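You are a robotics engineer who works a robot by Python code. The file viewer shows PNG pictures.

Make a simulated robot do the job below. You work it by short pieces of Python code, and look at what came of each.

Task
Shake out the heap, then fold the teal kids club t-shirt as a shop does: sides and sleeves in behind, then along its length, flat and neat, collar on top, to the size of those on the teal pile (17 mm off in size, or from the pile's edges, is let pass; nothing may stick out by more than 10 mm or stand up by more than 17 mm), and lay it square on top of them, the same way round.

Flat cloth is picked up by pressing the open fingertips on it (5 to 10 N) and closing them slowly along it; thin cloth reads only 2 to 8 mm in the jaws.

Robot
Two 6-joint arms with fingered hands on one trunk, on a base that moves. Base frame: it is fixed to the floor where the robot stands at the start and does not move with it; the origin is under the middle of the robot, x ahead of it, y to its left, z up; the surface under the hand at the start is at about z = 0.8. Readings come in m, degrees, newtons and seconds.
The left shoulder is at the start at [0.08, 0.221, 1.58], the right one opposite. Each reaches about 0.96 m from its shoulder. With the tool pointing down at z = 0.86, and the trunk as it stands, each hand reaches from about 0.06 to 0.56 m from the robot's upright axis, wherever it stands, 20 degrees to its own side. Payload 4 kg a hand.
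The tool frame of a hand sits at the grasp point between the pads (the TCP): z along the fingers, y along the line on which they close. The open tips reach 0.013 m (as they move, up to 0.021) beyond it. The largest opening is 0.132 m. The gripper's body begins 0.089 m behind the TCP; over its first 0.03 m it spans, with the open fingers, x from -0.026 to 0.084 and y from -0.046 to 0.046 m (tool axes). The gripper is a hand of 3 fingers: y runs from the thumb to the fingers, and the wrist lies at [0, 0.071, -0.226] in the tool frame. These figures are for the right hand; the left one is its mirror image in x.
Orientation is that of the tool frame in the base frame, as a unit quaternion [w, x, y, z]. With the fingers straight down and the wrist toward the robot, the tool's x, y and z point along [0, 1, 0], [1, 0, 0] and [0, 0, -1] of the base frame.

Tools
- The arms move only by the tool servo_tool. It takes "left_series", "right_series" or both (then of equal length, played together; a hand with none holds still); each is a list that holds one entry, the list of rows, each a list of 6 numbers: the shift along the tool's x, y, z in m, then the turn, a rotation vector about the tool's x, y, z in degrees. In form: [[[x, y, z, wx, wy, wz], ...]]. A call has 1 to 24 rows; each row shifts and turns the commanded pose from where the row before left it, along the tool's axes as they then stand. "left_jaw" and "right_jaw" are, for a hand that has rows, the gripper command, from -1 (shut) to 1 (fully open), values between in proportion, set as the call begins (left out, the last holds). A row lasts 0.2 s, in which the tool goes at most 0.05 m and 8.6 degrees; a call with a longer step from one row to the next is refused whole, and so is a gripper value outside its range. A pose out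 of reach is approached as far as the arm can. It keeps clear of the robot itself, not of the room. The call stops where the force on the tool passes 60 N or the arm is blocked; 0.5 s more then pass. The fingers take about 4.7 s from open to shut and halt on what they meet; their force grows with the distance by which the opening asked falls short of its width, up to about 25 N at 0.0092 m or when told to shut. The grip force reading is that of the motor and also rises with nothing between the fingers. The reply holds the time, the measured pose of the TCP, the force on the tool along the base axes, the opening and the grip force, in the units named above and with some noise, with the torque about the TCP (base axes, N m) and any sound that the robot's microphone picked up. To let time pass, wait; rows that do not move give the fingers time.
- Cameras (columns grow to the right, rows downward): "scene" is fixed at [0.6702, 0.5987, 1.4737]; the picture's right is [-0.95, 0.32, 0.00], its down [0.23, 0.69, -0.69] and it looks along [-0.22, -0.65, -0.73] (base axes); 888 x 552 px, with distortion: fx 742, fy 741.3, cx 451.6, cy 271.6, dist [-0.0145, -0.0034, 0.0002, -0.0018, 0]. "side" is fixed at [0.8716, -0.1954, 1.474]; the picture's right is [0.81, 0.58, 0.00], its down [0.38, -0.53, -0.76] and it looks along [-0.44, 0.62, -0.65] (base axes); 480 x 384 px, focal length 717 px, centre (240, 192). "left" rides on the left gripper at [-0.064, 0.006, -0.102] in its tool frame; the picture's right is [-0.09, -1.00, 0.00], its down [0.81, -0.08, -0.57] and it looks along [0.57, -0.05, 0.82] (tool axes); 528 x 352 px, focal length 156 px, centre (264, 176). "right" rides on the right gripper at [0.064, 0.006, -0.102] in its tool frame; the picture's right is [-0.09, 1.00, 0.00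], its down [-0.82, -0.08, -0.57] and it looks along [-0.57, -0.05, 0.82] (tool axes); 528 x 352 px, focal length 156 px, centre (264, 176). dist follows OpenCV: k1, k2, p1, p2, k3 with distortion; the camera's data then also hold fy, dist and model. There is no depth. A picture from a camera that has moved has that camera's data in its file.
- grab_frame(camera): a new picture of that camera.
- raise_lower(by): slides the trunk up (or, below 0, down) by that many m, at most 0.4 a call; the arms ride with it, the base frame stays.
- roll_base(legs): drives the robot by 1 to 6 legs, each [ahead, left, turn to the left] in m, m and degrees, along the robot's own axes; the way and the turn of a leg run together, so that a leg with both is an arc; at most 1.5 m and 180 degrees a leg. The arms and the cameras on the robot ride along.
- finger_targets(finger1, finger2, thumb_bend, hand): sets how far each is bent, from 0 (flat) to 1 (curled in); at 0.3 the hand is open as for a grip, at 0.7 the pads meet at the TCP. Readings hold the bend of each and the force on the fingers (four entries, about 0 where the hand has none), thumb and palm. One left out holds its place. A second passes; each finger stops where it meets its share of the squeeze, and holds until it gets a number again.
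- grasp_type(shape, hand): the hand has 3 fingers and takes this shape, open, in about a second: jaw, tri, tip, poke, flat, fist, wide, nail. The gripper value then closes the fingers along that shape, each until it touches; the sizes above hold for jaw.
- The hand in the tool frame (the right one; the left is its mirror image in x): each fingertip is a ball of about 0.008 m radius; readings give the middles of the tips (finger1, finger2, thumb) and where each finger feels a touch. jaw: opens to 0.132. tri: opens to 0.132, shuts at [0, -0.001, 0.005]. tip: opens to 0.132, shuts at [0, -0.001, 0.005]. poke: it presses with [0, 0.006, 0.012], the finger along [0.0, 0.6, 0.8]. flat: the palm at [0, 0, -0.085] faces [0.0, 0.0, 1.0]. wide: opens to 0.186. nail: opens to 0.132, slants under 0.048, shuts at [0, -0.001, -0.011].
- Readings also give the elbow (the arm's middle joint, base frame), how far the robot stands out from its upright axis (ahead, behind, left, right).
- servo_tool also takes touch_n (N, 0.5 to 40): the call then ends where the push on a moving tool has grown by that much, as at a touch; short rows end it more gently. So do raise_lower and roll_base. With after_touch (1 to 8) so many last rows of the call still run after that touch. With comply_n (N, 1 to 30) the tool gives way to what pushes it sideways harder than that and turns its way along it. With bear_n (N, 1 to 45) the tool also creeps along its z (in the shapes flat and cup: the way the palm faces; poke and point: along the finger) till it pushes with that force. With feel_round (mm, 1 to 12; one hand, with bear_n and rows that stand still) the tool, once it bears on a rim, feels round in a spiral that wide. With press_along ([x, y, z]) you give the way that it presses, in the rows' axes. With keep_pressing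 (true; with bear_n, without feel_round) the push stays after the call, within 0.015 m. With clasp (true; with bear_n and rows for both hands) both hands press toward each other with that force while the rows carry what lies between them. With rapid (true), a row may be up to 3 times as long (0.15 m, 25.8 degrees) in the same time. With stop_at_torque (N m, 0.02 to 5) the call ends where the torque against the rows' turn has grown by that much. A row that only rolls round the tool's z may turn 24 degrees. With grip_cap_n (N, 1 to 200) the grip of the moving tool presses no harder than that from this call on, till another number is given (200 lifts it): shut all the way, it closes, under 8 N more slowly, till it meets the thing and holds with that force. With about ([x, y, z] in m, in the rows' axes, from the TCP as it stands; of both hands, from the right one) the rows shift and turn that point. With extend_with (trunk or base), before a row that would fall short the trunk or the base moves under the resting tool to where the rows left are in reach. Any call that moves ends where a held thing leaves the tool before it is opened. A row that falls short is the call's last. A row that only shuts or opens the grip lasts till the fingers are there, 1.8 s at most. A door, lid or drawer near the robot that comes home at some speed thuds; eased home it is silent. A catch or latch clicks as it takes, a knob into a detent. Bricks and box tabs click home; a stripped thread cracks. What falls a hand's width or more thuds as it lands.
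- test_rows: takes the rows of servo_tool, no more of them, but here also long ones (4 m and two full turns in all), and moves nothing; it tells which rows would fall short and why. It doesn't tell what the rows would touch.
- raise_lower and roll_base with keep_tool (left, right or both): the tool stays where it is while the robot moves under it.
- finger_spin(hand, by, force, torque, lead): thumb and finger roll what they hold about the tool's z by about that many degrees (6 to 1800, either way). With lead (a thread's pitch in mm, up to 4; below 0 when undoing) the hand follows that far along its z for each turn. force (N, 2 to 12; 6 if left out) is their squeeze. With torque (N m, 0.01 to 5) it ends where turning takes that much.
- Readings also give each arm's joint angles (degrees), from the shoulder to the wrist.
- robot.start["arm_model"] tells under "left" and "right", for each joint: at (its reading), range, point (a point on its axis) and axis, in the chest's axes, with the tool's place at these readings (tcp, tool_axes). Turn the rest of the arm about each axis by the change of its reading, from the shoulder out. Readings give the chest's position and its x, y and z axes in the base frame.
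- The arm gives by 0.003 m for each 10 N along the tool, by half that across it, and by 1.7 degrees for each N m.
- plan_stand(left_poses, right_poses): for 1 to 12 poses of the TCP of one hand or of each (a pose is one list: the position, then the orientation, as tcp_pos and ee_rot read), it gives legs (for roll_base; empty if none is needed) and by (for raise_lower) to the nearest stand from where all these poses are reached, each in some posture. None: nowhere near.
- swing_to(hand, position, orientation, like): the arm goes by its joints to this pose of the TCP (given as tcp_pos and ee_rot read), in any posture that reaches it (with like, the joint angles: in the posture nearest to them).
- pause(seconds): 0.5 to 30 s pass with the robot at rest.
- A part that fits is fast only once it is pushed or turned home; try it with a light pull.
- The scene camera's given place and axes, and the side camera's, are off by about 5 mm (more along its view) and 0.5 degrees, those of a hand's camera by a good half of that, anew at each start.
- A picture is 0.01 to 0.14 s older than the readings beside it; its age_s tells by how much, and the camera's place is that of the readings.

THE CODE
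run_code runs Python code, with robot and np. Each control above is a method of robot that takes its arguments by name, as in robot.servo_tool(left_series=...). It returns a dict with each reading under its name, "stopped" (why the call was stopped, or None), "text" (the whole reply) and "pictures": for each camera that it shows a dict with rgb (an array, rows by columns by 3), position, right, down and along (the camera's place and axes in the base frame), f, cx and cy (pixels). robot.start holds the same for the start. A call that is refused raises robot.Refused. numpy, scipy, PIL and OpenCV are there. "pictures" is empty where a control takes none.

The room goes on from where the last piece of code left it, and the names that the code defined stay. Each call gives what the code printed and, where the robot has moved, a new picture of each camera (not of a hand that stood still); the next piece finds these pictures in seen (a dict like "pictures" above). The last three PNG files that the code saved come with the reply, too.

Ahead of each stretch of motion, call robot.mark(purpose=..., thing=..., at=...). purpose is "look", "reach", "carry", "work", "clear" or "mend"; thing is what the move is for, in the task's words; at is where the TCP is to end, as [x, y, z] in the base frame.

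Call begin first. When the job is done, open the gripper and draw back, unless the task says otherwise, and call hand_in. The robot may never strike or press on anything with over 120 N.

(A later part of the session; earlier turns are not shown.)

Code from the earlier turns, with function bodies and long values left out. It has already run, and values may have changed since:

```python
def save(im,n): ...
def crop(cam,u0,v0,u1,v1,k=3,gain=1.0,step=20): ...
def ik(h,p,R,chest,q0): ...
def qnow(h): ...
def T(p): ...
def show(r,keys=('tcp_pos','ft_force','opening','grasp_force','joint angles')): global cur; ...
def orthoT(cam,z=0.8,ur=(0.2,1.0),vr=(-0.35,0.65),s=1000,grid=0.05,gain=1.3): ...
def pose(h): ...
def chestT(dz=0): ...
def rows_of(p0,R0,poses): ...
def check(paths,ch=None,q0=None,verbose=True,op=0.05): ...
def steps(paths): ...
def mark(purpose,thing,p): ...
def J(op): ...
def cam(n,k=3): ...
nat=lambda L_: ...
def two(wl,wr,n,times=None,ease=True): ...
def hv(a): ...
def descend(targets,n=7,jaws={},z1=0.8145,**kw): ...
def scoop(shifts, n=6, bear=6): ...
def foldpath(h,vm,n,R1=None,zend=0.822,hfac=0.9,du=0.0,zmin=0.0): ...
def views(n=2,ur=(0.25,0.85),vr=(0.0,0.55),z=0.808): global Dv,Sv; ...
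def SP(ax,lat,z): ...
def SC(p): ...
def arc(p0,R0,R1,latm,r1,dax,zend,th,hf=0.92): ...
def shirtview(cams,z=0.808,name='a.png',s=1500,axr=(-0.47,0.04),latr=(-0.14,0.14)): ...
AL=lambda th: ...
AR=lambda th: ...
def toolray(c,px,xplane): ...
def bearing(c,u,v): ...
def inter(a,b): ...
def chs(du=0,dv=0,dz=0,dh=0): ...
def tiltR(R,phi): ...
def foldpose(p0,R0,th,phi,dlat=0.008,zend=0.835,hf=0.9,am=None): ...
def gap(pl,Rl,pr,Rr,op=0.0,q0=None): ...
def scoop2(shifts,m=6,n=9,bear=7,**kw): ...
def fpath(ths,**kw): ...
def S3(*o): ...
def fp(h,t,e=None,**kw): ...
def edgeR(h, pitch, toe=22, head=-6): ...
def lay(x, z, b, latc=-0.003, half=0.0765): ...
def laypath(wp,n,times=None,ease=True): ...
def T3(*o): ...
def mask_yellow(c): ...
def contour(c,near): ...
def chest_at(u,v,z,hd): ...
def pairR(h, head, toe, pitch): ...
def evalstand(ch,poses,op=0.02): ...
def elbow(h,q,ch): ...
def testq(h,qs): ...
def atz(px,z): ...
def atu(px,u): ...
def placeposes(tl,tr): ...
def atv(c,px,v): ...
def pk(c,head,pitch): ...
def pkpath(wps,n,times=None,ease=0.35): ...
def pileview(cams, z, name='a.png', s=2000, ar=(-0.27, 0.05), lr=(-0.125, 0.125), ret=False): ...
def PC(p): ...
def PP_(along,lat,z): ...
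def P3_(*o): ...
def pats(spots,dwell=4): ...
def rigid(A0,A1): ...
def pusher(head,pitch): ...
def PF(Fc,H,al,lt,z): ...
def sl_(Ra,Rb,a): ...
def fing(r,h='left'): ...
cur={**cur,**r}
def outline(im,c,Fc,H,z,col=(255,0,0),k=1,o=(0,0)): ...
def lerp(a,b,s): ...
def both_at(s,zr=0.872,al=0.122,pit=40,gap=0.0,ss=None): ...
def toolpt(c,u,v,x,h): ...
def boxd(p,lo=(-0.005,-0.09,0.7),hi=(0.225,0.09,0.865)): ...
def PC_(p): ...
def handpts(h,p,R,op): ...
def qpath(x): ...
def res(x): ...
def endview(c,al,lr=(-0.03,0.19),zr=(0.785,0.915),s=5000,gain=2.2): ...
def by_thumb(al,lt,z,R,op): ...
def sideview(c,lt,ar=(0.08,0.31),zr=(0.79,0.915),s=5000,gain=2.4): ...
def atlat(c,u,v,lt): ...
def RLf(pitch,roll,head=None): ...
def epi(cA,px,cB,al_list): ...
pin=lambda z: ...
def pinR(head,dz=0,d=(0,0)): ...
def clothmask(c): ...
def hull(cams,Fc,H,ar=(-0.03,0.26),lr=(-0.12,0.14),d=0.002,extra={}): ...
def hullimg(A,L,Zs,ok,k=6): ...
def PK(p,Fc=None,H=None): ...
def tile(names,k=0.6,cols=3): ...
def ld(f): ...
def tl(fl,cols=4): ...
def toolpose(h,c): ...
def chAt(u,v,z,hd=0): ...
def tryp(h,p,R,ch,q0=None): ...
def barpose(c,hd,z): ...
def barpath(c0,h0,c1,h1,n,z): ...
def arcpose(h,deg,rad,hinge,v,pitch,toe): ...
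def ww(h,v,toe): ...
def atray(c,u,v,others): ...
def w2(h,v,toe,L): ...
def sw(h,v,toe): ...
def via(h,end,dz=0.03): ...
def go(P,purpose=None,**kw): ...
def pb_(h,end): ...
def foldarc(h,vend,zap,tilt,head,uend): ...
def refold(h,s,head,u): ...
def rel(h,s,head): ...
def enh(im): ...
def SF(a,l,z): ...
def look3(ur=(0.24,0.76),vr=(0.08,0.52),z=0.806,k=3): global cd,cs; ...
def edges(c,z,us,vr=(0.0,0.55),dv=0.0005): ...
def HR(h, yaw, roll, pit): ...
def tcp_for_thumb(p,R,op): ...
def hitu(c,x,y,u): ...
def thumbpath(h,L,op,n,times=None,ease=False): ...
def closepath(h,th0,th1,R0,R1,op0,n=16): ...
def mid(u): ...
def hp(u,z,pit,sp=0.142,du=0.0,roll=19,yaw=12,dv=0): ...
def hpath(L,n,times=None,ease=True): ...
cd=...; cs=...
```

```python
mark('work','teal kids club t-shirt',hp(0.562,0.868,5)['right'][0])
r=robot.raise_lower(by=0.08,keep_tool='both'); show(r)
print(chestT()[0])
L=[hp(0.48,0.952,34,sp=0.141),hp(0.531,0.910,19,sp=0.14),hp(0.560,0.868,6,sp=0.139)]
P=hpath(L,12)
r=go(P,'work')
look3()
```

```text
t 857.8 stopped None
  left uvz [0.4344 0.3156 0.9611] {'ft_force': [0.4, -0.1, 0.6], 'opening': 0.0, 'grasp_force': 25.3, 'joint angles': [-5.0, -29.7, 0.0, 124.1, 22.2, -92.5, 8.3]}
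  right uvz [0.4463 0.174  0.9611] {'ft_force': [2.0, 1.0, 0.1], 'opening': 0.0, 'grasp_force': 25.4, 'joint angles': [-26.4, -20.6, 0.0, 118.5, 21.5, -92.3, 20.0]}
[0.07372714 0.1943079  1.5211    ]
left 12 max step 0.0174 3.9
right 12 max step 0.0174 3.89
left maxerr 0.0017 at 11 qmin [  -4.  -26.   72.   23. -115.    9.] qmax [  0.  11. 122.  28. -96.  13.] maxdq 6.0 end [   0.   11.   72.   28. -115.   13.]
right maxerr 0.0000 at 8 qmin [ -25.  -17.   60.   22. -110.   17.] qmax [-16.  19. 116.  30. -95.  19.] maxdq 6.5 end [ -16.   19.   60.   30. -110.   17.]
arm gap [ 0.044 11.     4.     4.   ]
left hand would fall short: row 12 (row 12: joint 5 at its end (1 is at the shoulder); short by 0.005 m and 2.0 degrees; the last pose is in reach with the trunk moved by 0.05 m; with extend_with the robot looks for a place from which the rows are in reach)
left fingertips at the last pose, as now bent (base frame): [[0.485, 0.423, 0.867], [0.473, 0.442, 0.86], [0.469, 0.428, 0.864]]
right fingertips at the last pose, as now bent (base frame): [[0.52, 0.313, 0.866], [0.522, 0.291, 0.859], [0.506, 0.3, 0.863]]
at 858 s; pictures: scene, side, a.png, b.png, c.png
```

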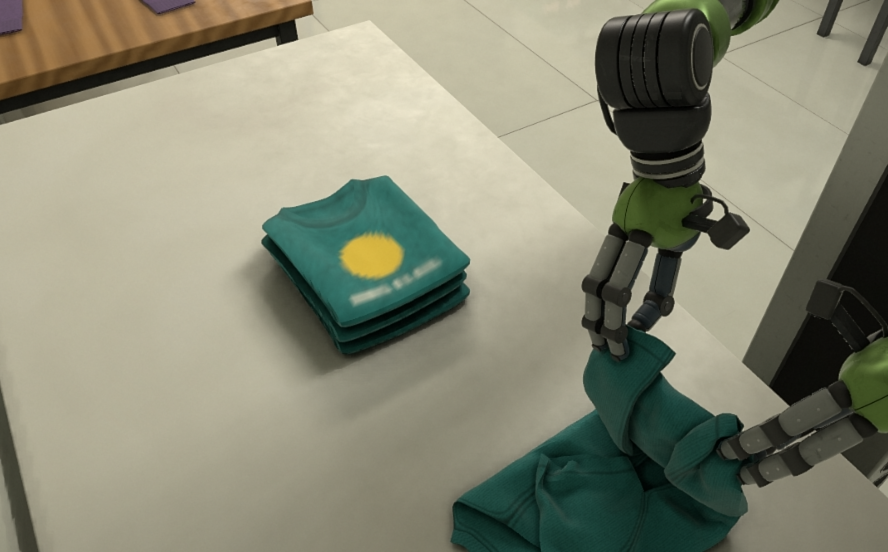

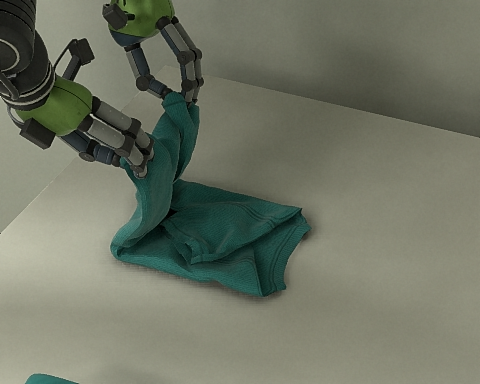

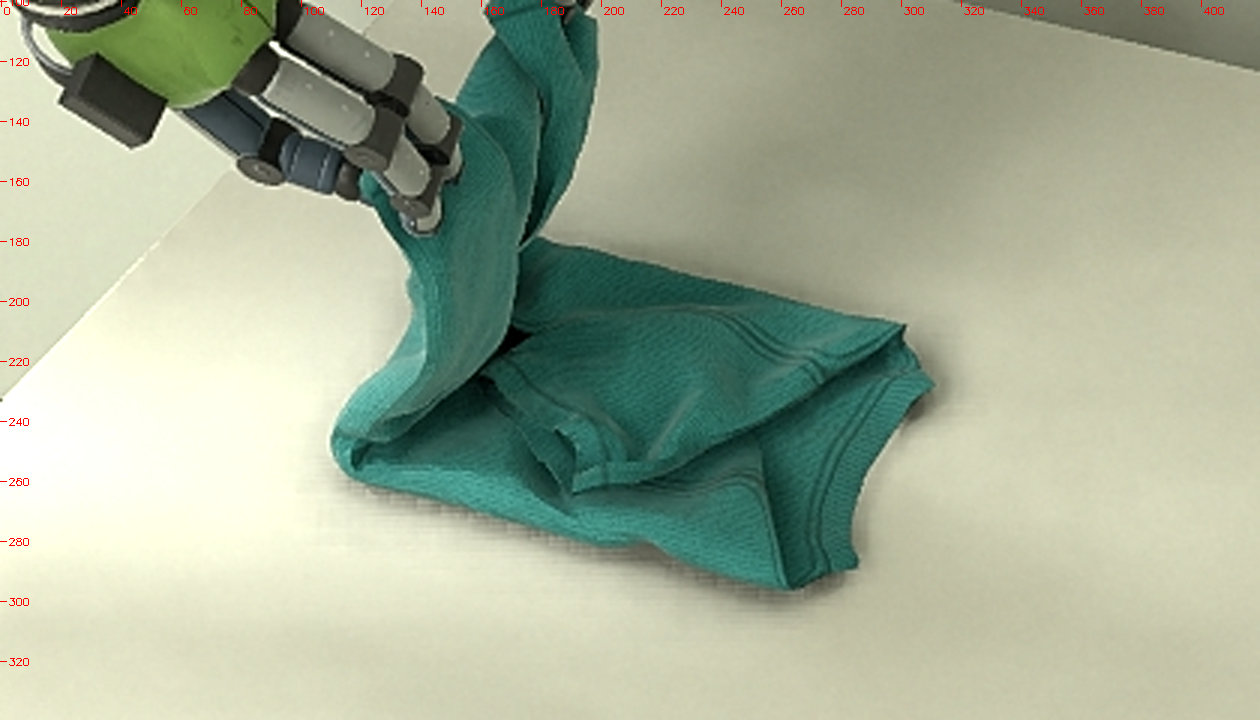

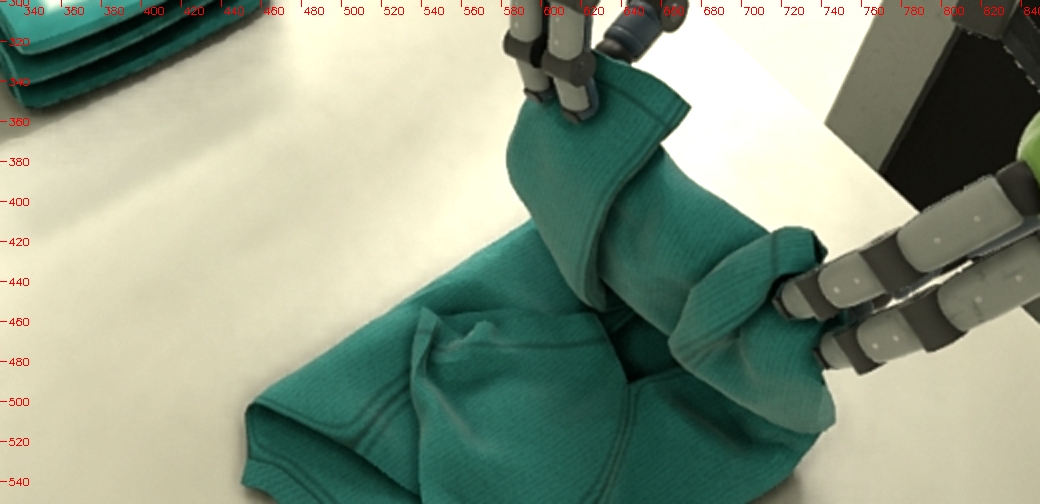

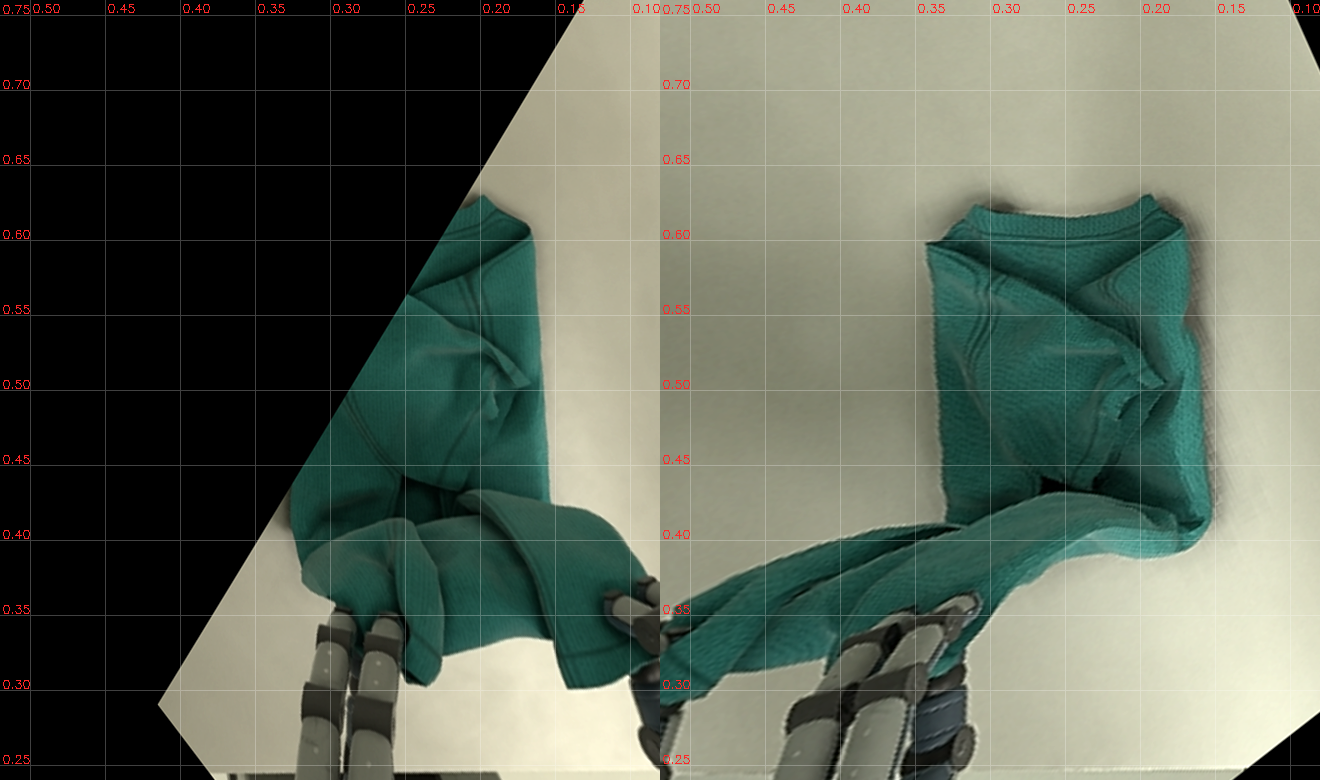

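```python
L=[hp(0.48,0.952,35,sp=0.141),hp(0.531,0.910,22,sp=0.14),hp(0.560,0.868,11,sp=0.139)]
P=hpath(L,12)
r=go(P,'work')
look3()
```

```text
left 12 max step 0.0182 3.45
right 12 max step 0.0181 3.44
left maxerr 0.0000 at 7 qmin [  -4.  -27.   77.   23. -112.    9.] qmax [  0.   8. 122.  27. -95.  12.] maxdq 5.6 end [   0.    8.   77.   27. -112.   12.]
right maxerr 0.0000 at 8 qmin [ -25.  -18.   66.   22. -107.   16.] qmax [-16.  16. 116.  29. -94.  19.] maxdq 6.1 end [ -16.   16.   66.   29. -107.   16.]
arm gap [ 0.044 11.     4.     4.   ]
t 860.9 stopped None
  left uvz [0.554  0.322  0.8685] {'ft_force': [-0.6, -0.8, 0.7], 'opening': 0.0, 'grasp_force': 24.9, 'joint angles': [0.1, 6.5, 0.0, 78.9, 27.0, -112.7, 12.0]}
  right uvz [0.5664 0.1838 0.8684] {'ft_force': [1.2, 0.6, 0.2], 'opening': 0.0, 'grasp_force': 24.9, 'joint angles': [-16.2, 14.6, 0.0, 68.2, 29.0, -107.7, 16.4]}
  err left [-0.0005 -0.      0.0005] 0.1
  err right [0.0008 0.0002 0.0004] 0.2
at 861 s; pictures: scene, right, left, side, a.png, b.png, c.png
```

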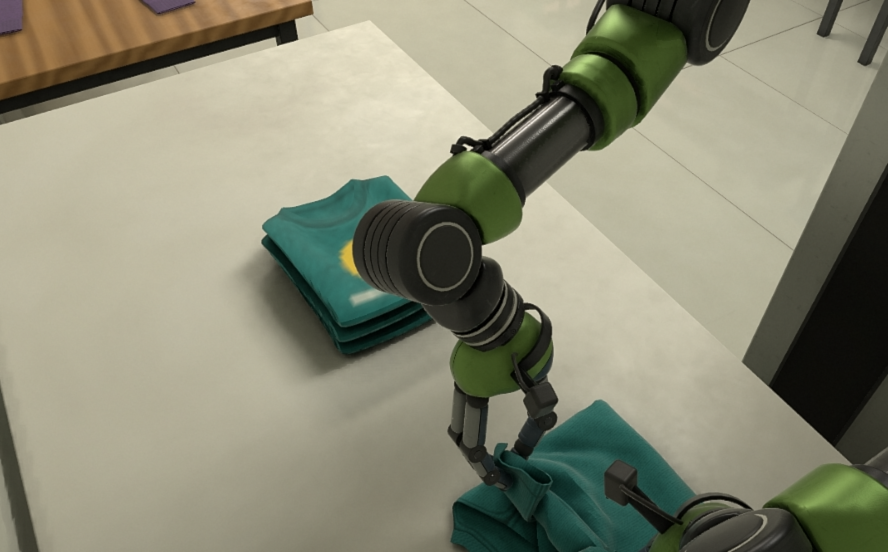

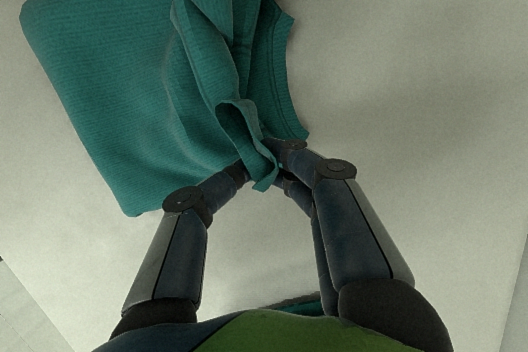

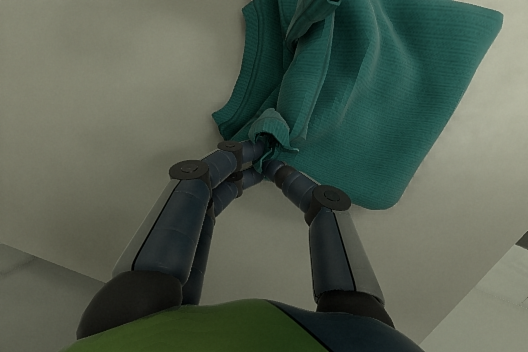

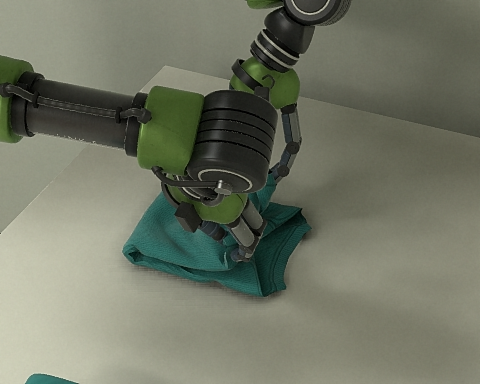

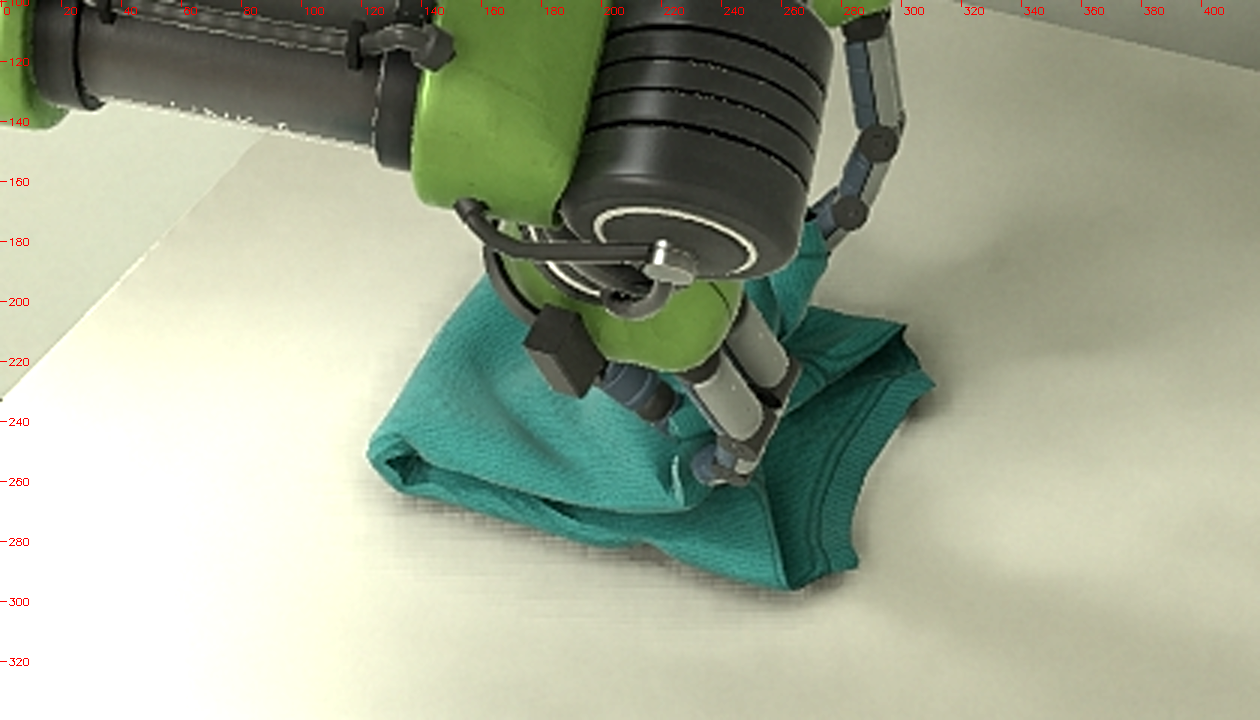

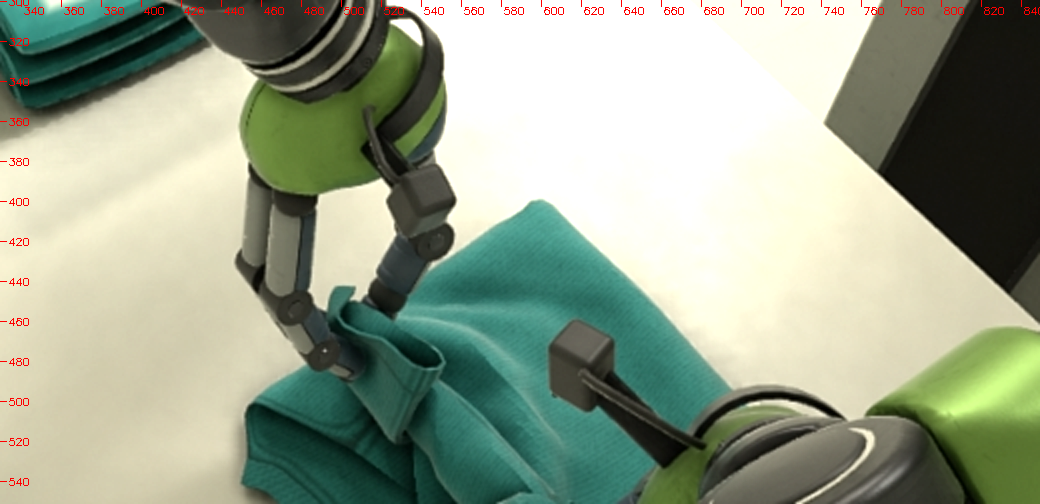

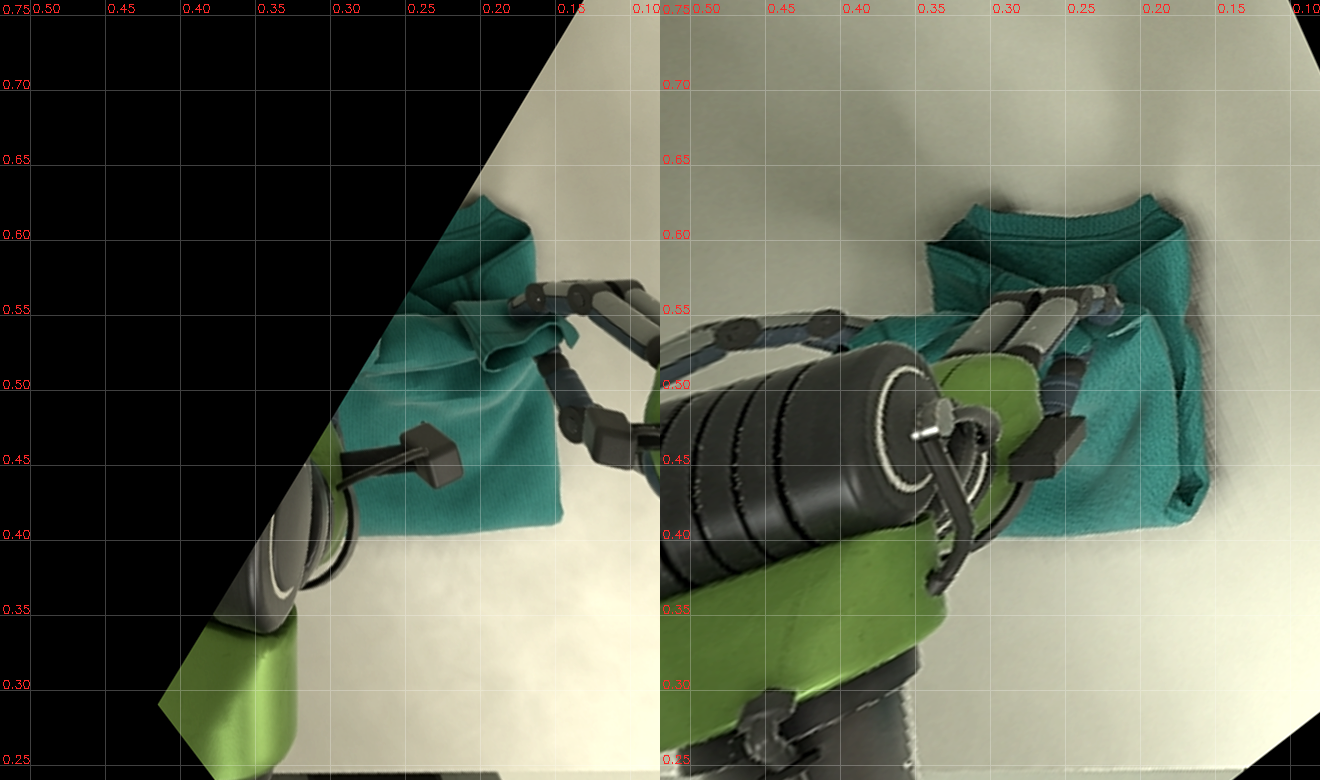

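```python
cl=cam('left',3); cr=cam('right',3)
save(crop(cl,180,0,528,230,4,1.9,20),'a.png')
save(crop(cr,0,0,348,230,4,1.7,20),'b.png')
save(np.hstack([orthoT(cl,0.815,(0.36,0.68),(0.11,0.39),2300,gain=1.8),orthoT(cr,0.815,(0.36,0.68),(0.11,0.39),2300,gain=1.6)]),'c.png')
```

```text
at 861 s; pictures: a.png, b.png, c.png
```

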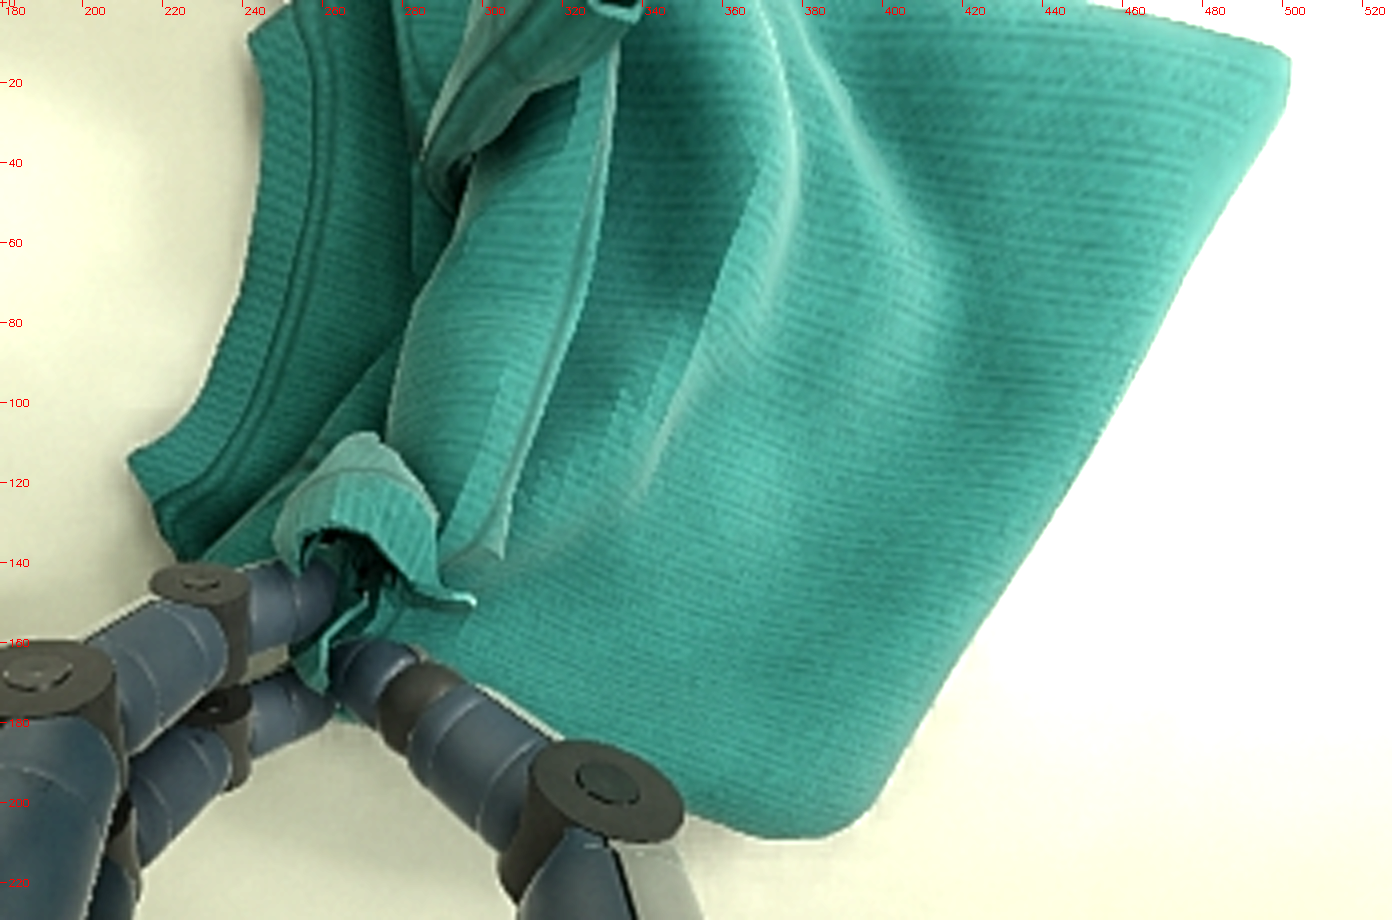

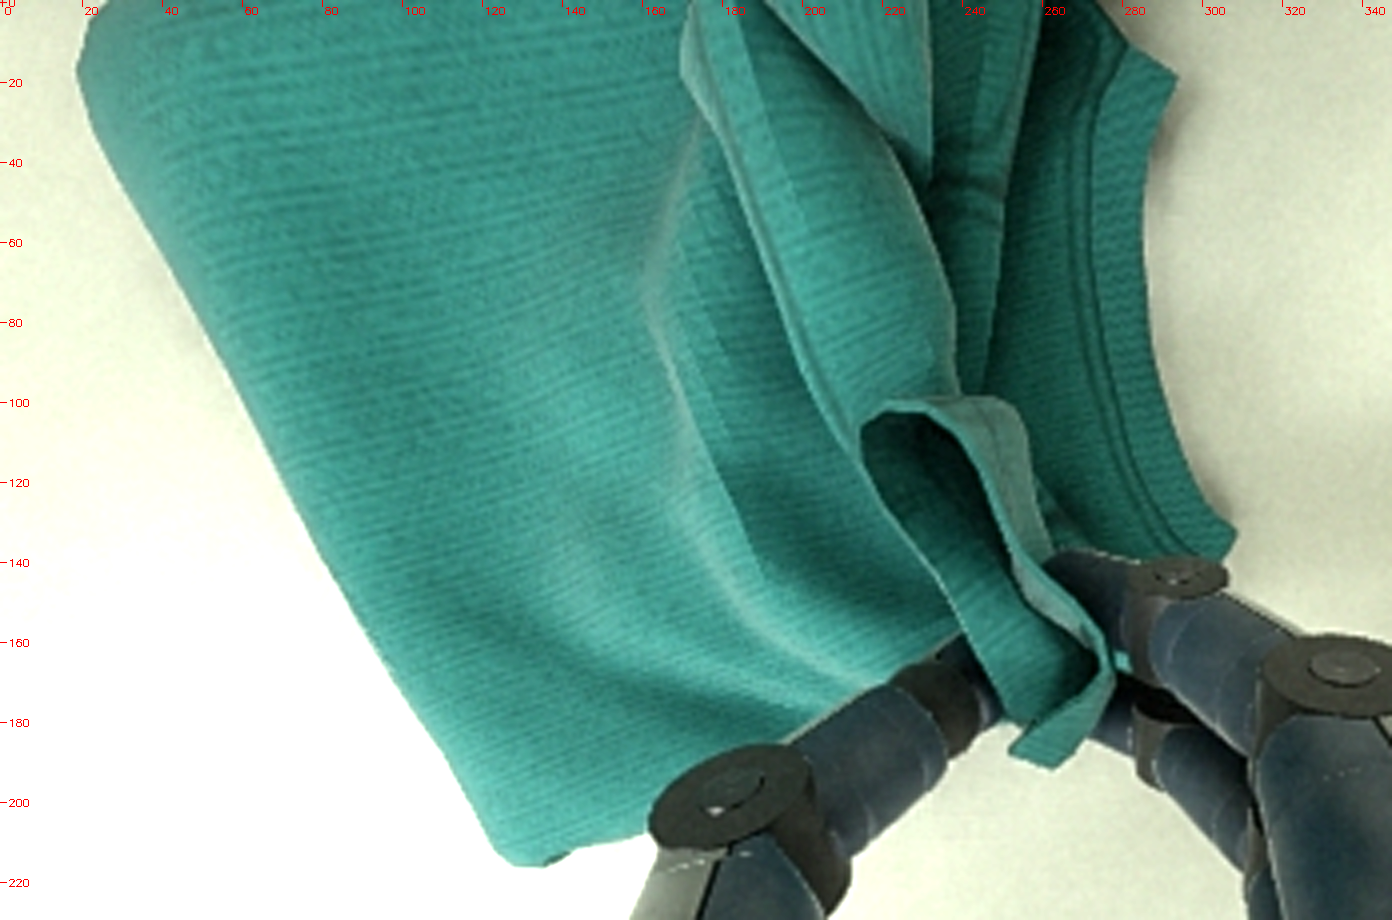

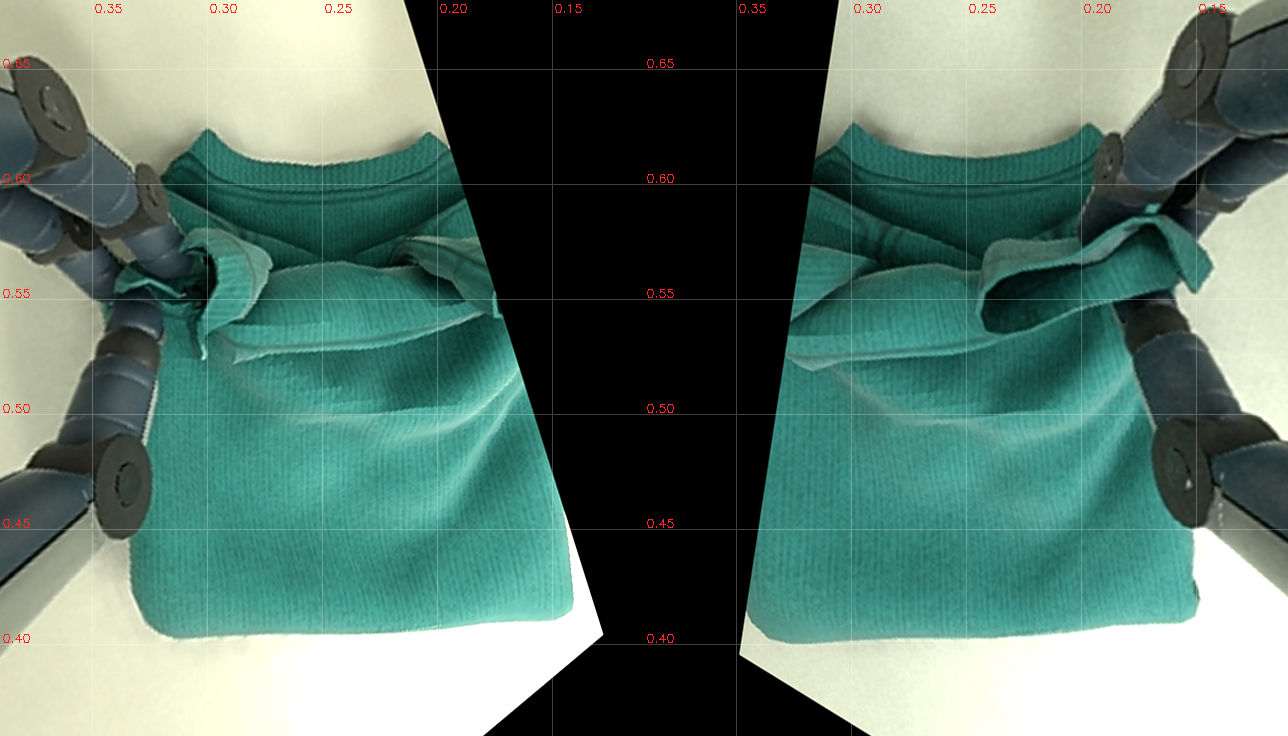

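```python
print(T3((cl,305,139),(cr,170,18)))
def polymatch(c1,pts1,c2,poly2):
    poly2=np.array(poly2,float); t=np.linspace(0,len(poly2)-1,200)
    dense=np.stack([np.interp(t,range(len(poly2)),poly2[:,k]) for k in (0,1)],1)
    for p in pts1:
        best=min((sum(T3((c1,*p),(c2,*q))[1]),tuple(q)) for q in dense[::2])
        print(p,np.round(best[1]),np.round(T3((c1,*p),(c2,*best[1]))[0],4),round(best[0],1))
polymatch(cl,[(333,15),(331,40),(328,65),(323,85),(315,105),(308,125)],cr,[(170,18),(178,35),(186,55),(193,78),(201,95),(213,112),(225,132),(235,148)])
print('flap corner R', T3((cr,215,108),(cs,551,483)), T3((cr,250,100),(cs,529,520)))
print('right edge corner',T3((cr,262,191),(cs,503,443)))
print('neck tips',T3((cl,211,114),(cr,293,19)),T3((cl,241,9),(cr,308,133)))
print('fold corners',T3((cr,130,215),(cs,598,400)),T3((cl,501,15),(cs,598,400)))
print(cur['left_fingertips'],cur['right_fingertips'])
for h in ('left','right'): print(h,[np.round(T(np.array(t)),4) for t in cur[h+'_fingertips']])
```

```text
(array([0.5291, 0.291 , 0.8542]), [0.7, 0.8])
(333, 15) [220. 123.] [0.5453 0.2188 0.8677] 0.0
(331, 40) [188.  61.] [0.5425 0.2464 0.8947] 0.0
(328, 65) [193.  77.] [0.5374 0.2471 0.8744] 1.4
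(323, 85) [193.  77.] [0.5337 0.2527 0.8597] 1.8
(315, 105) [191.  72.] [0.5305 0.2624 0.8437] 0.0
(308, 125) [187.  59.] [0.5275 0.2771 0.8315] 0.0
flap corner R (array([0.5464, 0.2264, 0.8814]), [1.4, 0.9]) (array([0.5704, 0.2332, 0.8488]), [0.1, 0.1])
right edge corner (array([0.5629, 0.1733, 0.8895]), [4.1, 2.9])
neck tips (array([0.626 , 0.3   , 0.8132]), [0.6, 0.8]) (array([0.6302, 0.1959, 0.8004]), [0.8, 0.6])
fold corners (array([0.4285, 0.1567, 0.8301]), [0.5, 0.4]) (array([0.4299, 0.1584, 0.8326]), [0.4, 0.2])
[[-0.0116, 0.0068, 0.0067], [0.0123, 0.0037, 0.0059], [0.0001, -0.006, 0.0046]] [[0.0119, 0.006, 0.0068], [-0.0122, 0.0057, 0.0058], [-0.0001, -0.0095, 0.0051]]
left [array([-0.0099,  0.0091,  0.0067]), array([0.0128, 0.001 , 0.0059]), array([-0.0012, -0.0059,  0.0046])]
right [array([0.0129, 0.0033, 0.0068]), array([-0.0107,  0.0081,  0.0058]), array([-0.0021, -0.0093,  0.0051])]
at 861 s; pictures: none, as the robot has not moved
```

```python
L=[hp(0.571,0.852,5,sp=0.141,dv=-0.001),hp(0.578,0.836,-2,sp=0.143,dv=-0.001)]
P=hpath(L,6)
r=go(P,'work')
def lookH(ur=(0.36,0.68),vr=(0.11,0.39),z=0.815):
    global cl,cr,cs,cd
    cl=cam('left',3); cr=cam('right',3); cs=cam('scene',3); cd=cam('side',3)
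    save(np.hstack([crop(cl,160,0,480,260,2,1.9,20),crop(cr,40,0,360,260,2,1.7,20)]),'a.png')
    save(np.hstack([crop(cs,420,380,700,552,3,1.6,20)[:516],crop(cd,160,160,340,332,3,1.5,20)]),'b.png')
    save(np.hstack([orthoT(cl,z,ur,vr,2300,gain=1.8),orthoT(cr,z,ur,vr,2300,gain=1.6)]),'c.png')
lookH()
```

```text
left 6 max step 0.0084 2.8
right 6 max step 0.0082 2.78
left maxerr 0.0000 at 1 qmin [   0.    9.   49.   27. -113.   10.] qmax [   1.   22.   75.   27. -112.   12.] maxdq 6.3 end [   1.   22.   49.   27. -112.   10.]
right maxerr 0.0000 at 0 qmin [ -16.   17.   23.   29. -107.   10.] qmax [ -14.   37.   63.   29. -100.   16.] maxdq 9.6 end [ -14.   37.   23.   29. -100.   10.]
arm gap [0.045 0.    4.    4.   ]
t 862.7 stopped None
  left uvz [0.5723 0.3247 0.8359] {'ft_force': [-0.8, -1.6, 1.1], 'opening': 0.0, 'grasp_force': 24.9, 'joint angles': [0.9, 21.2, 0.0, 50.7, 27.2, -112.9, 11.0]}
  right uvz [0.5837 0.1819 0.8353] {'ft_force': [0.6, 0.4, 1.2], 'opening': 0.0, 'grasp_force': 25.0, 'joint angles': [-14.6, 33.4, 0.0, 30.4, 29.4, -102.9, 11.5]}
  err left [ 0.0001  0.0002 -0.0001] 0.3
  err right [-0.     -0.0001 -0.0007] 0.3
at 863 s; pictures: scene, right, left, side, a.png, b.png, c.png
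```

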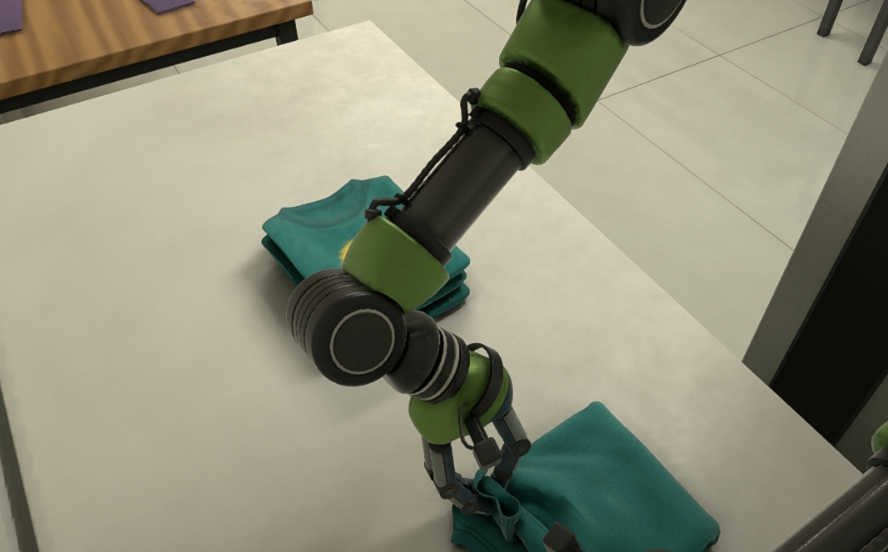

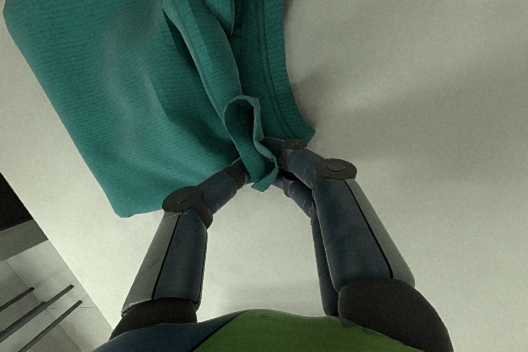

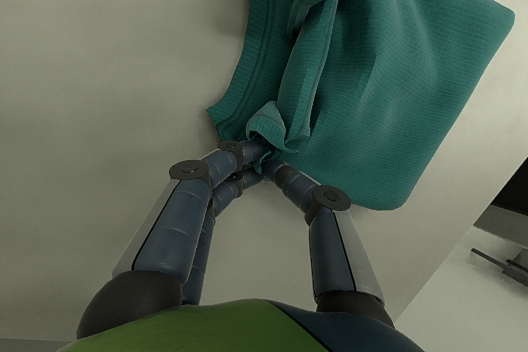

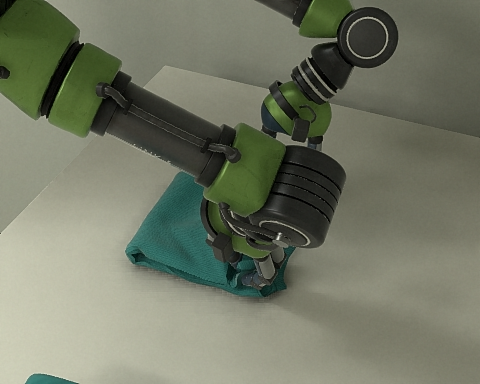

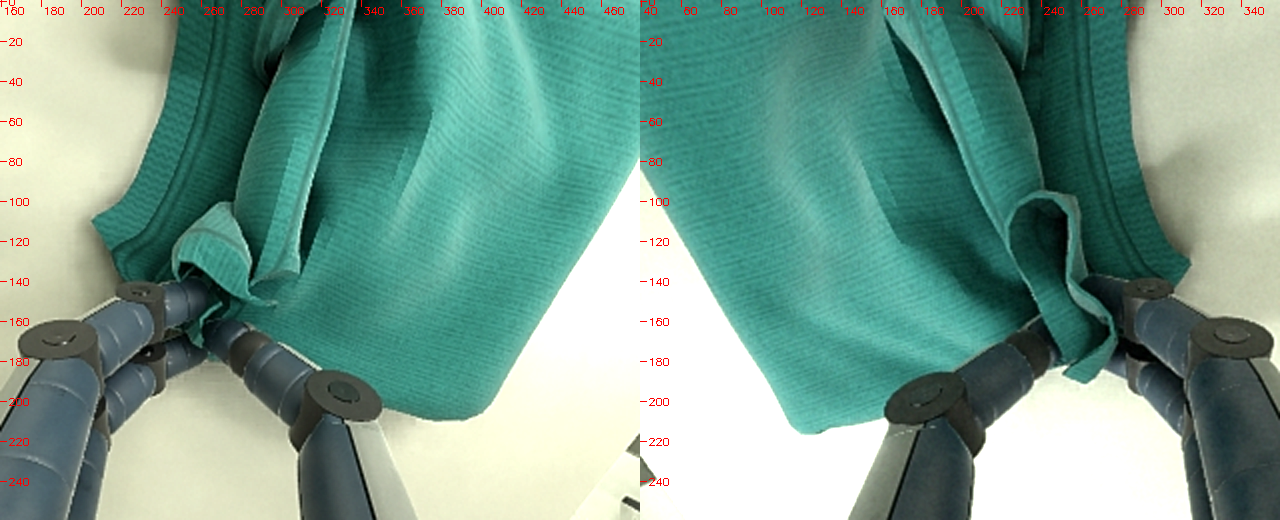

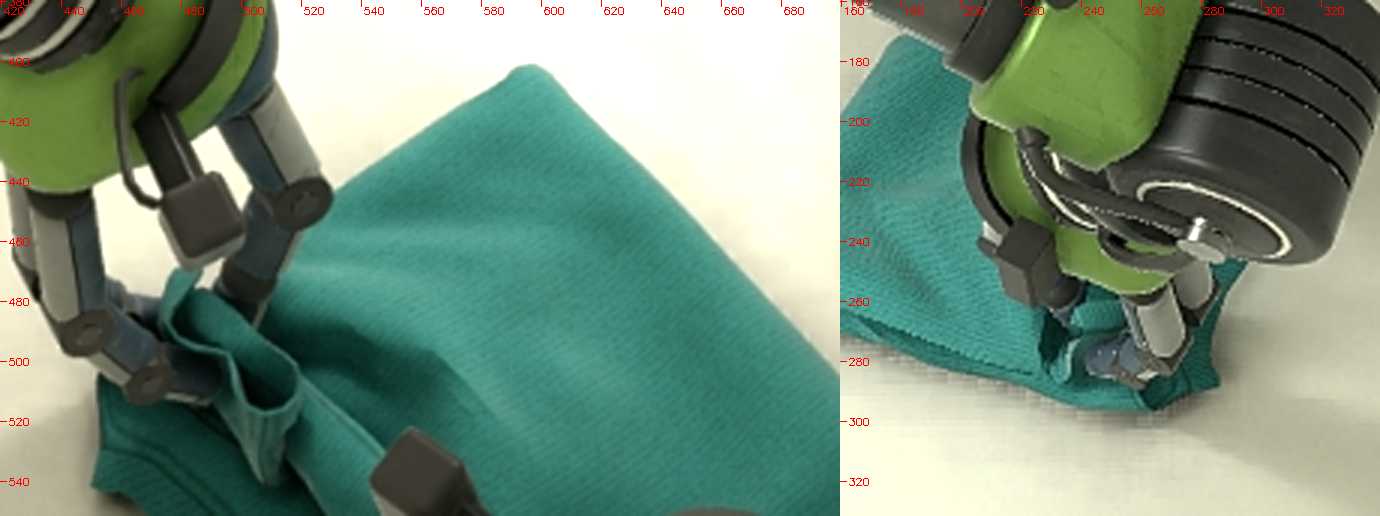

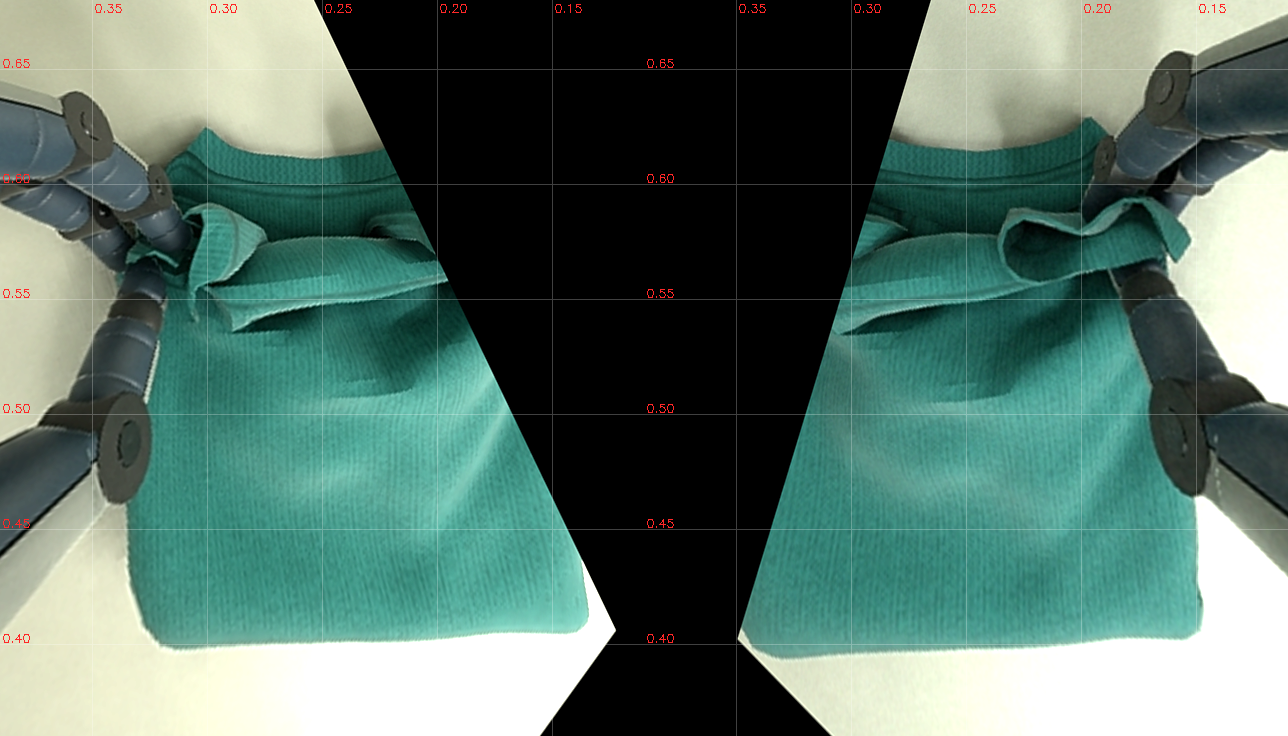

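```python
P={}
for h in ('left','right'):
    p,R=pose(h); y=R[:,1].copy(); y[2]=0; y/=np.linalg.norm(y)
    ps=[]
    for i,(d,dz) in enumerate([(0.001,0.001),(0.003,0.002),(0.006,0.003),(0.009,0.004),(0.012,0.005),(0.015,0.005),(0.018,0.005),(0.020,0.005)]):
        ps.append((p+y*d+[0,0,dz],HR(h,12,19,-2+8*(i+1)/8)))
    P[h]=ps
r=go(P,'clear',left_jaw=J(0.036),right_jaw=J(0.036))
lookH()
```

```text
left 8 max step 0.0032 1.27
right 8 max step 0.0032 1.0
left maxerr 0.0000 at 1 qmin [   1.   19.   51.   26. -112.    9.] qmax [   1.   21.   57.   27. -109.   10.] maxdq 1.3 end [   1.   19.   57.   26. -109.    9.]
right maxerr 0.0000 at 2 qmin [ -15.   29.   28.   28. -102.   10.] qmax [ -14.   34.   40.   29. -101.   11.] maxdq 2.9 end [ -14.   29.   40.   28. -101.   10.]
arm gap [0.049 0.    4.    4.   ]
t 865.6 stopped None
  left uvz [0.5909 0.3302 0.842 ] {'ft_force': [-0.3, -0.8, 0.6], 'opening': 0.0387, 'grasp_force': 0.1, 'joint angles': [1.2, 17.6, 0.0, 58.9, 25.8, -109.7, 9.0]}
  right uvz [0.6034 0.179  0.8415] {'ft_force': [0.5, 0.4, 0.4], 'opening': 0.0378, 'grasp_force': 0.0, 'joint angles': [-14.2, 27.9, 0.0, 42.7, 27.9, -102.3, 10.8]}
  err left [-0.0007  0.      0.0011] 0.2
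  err right [-0.0002 -0.0003  0.0012] 0.2
at 866 s; pictures: scene, right, left, side, a.png, b.png, c.png
```

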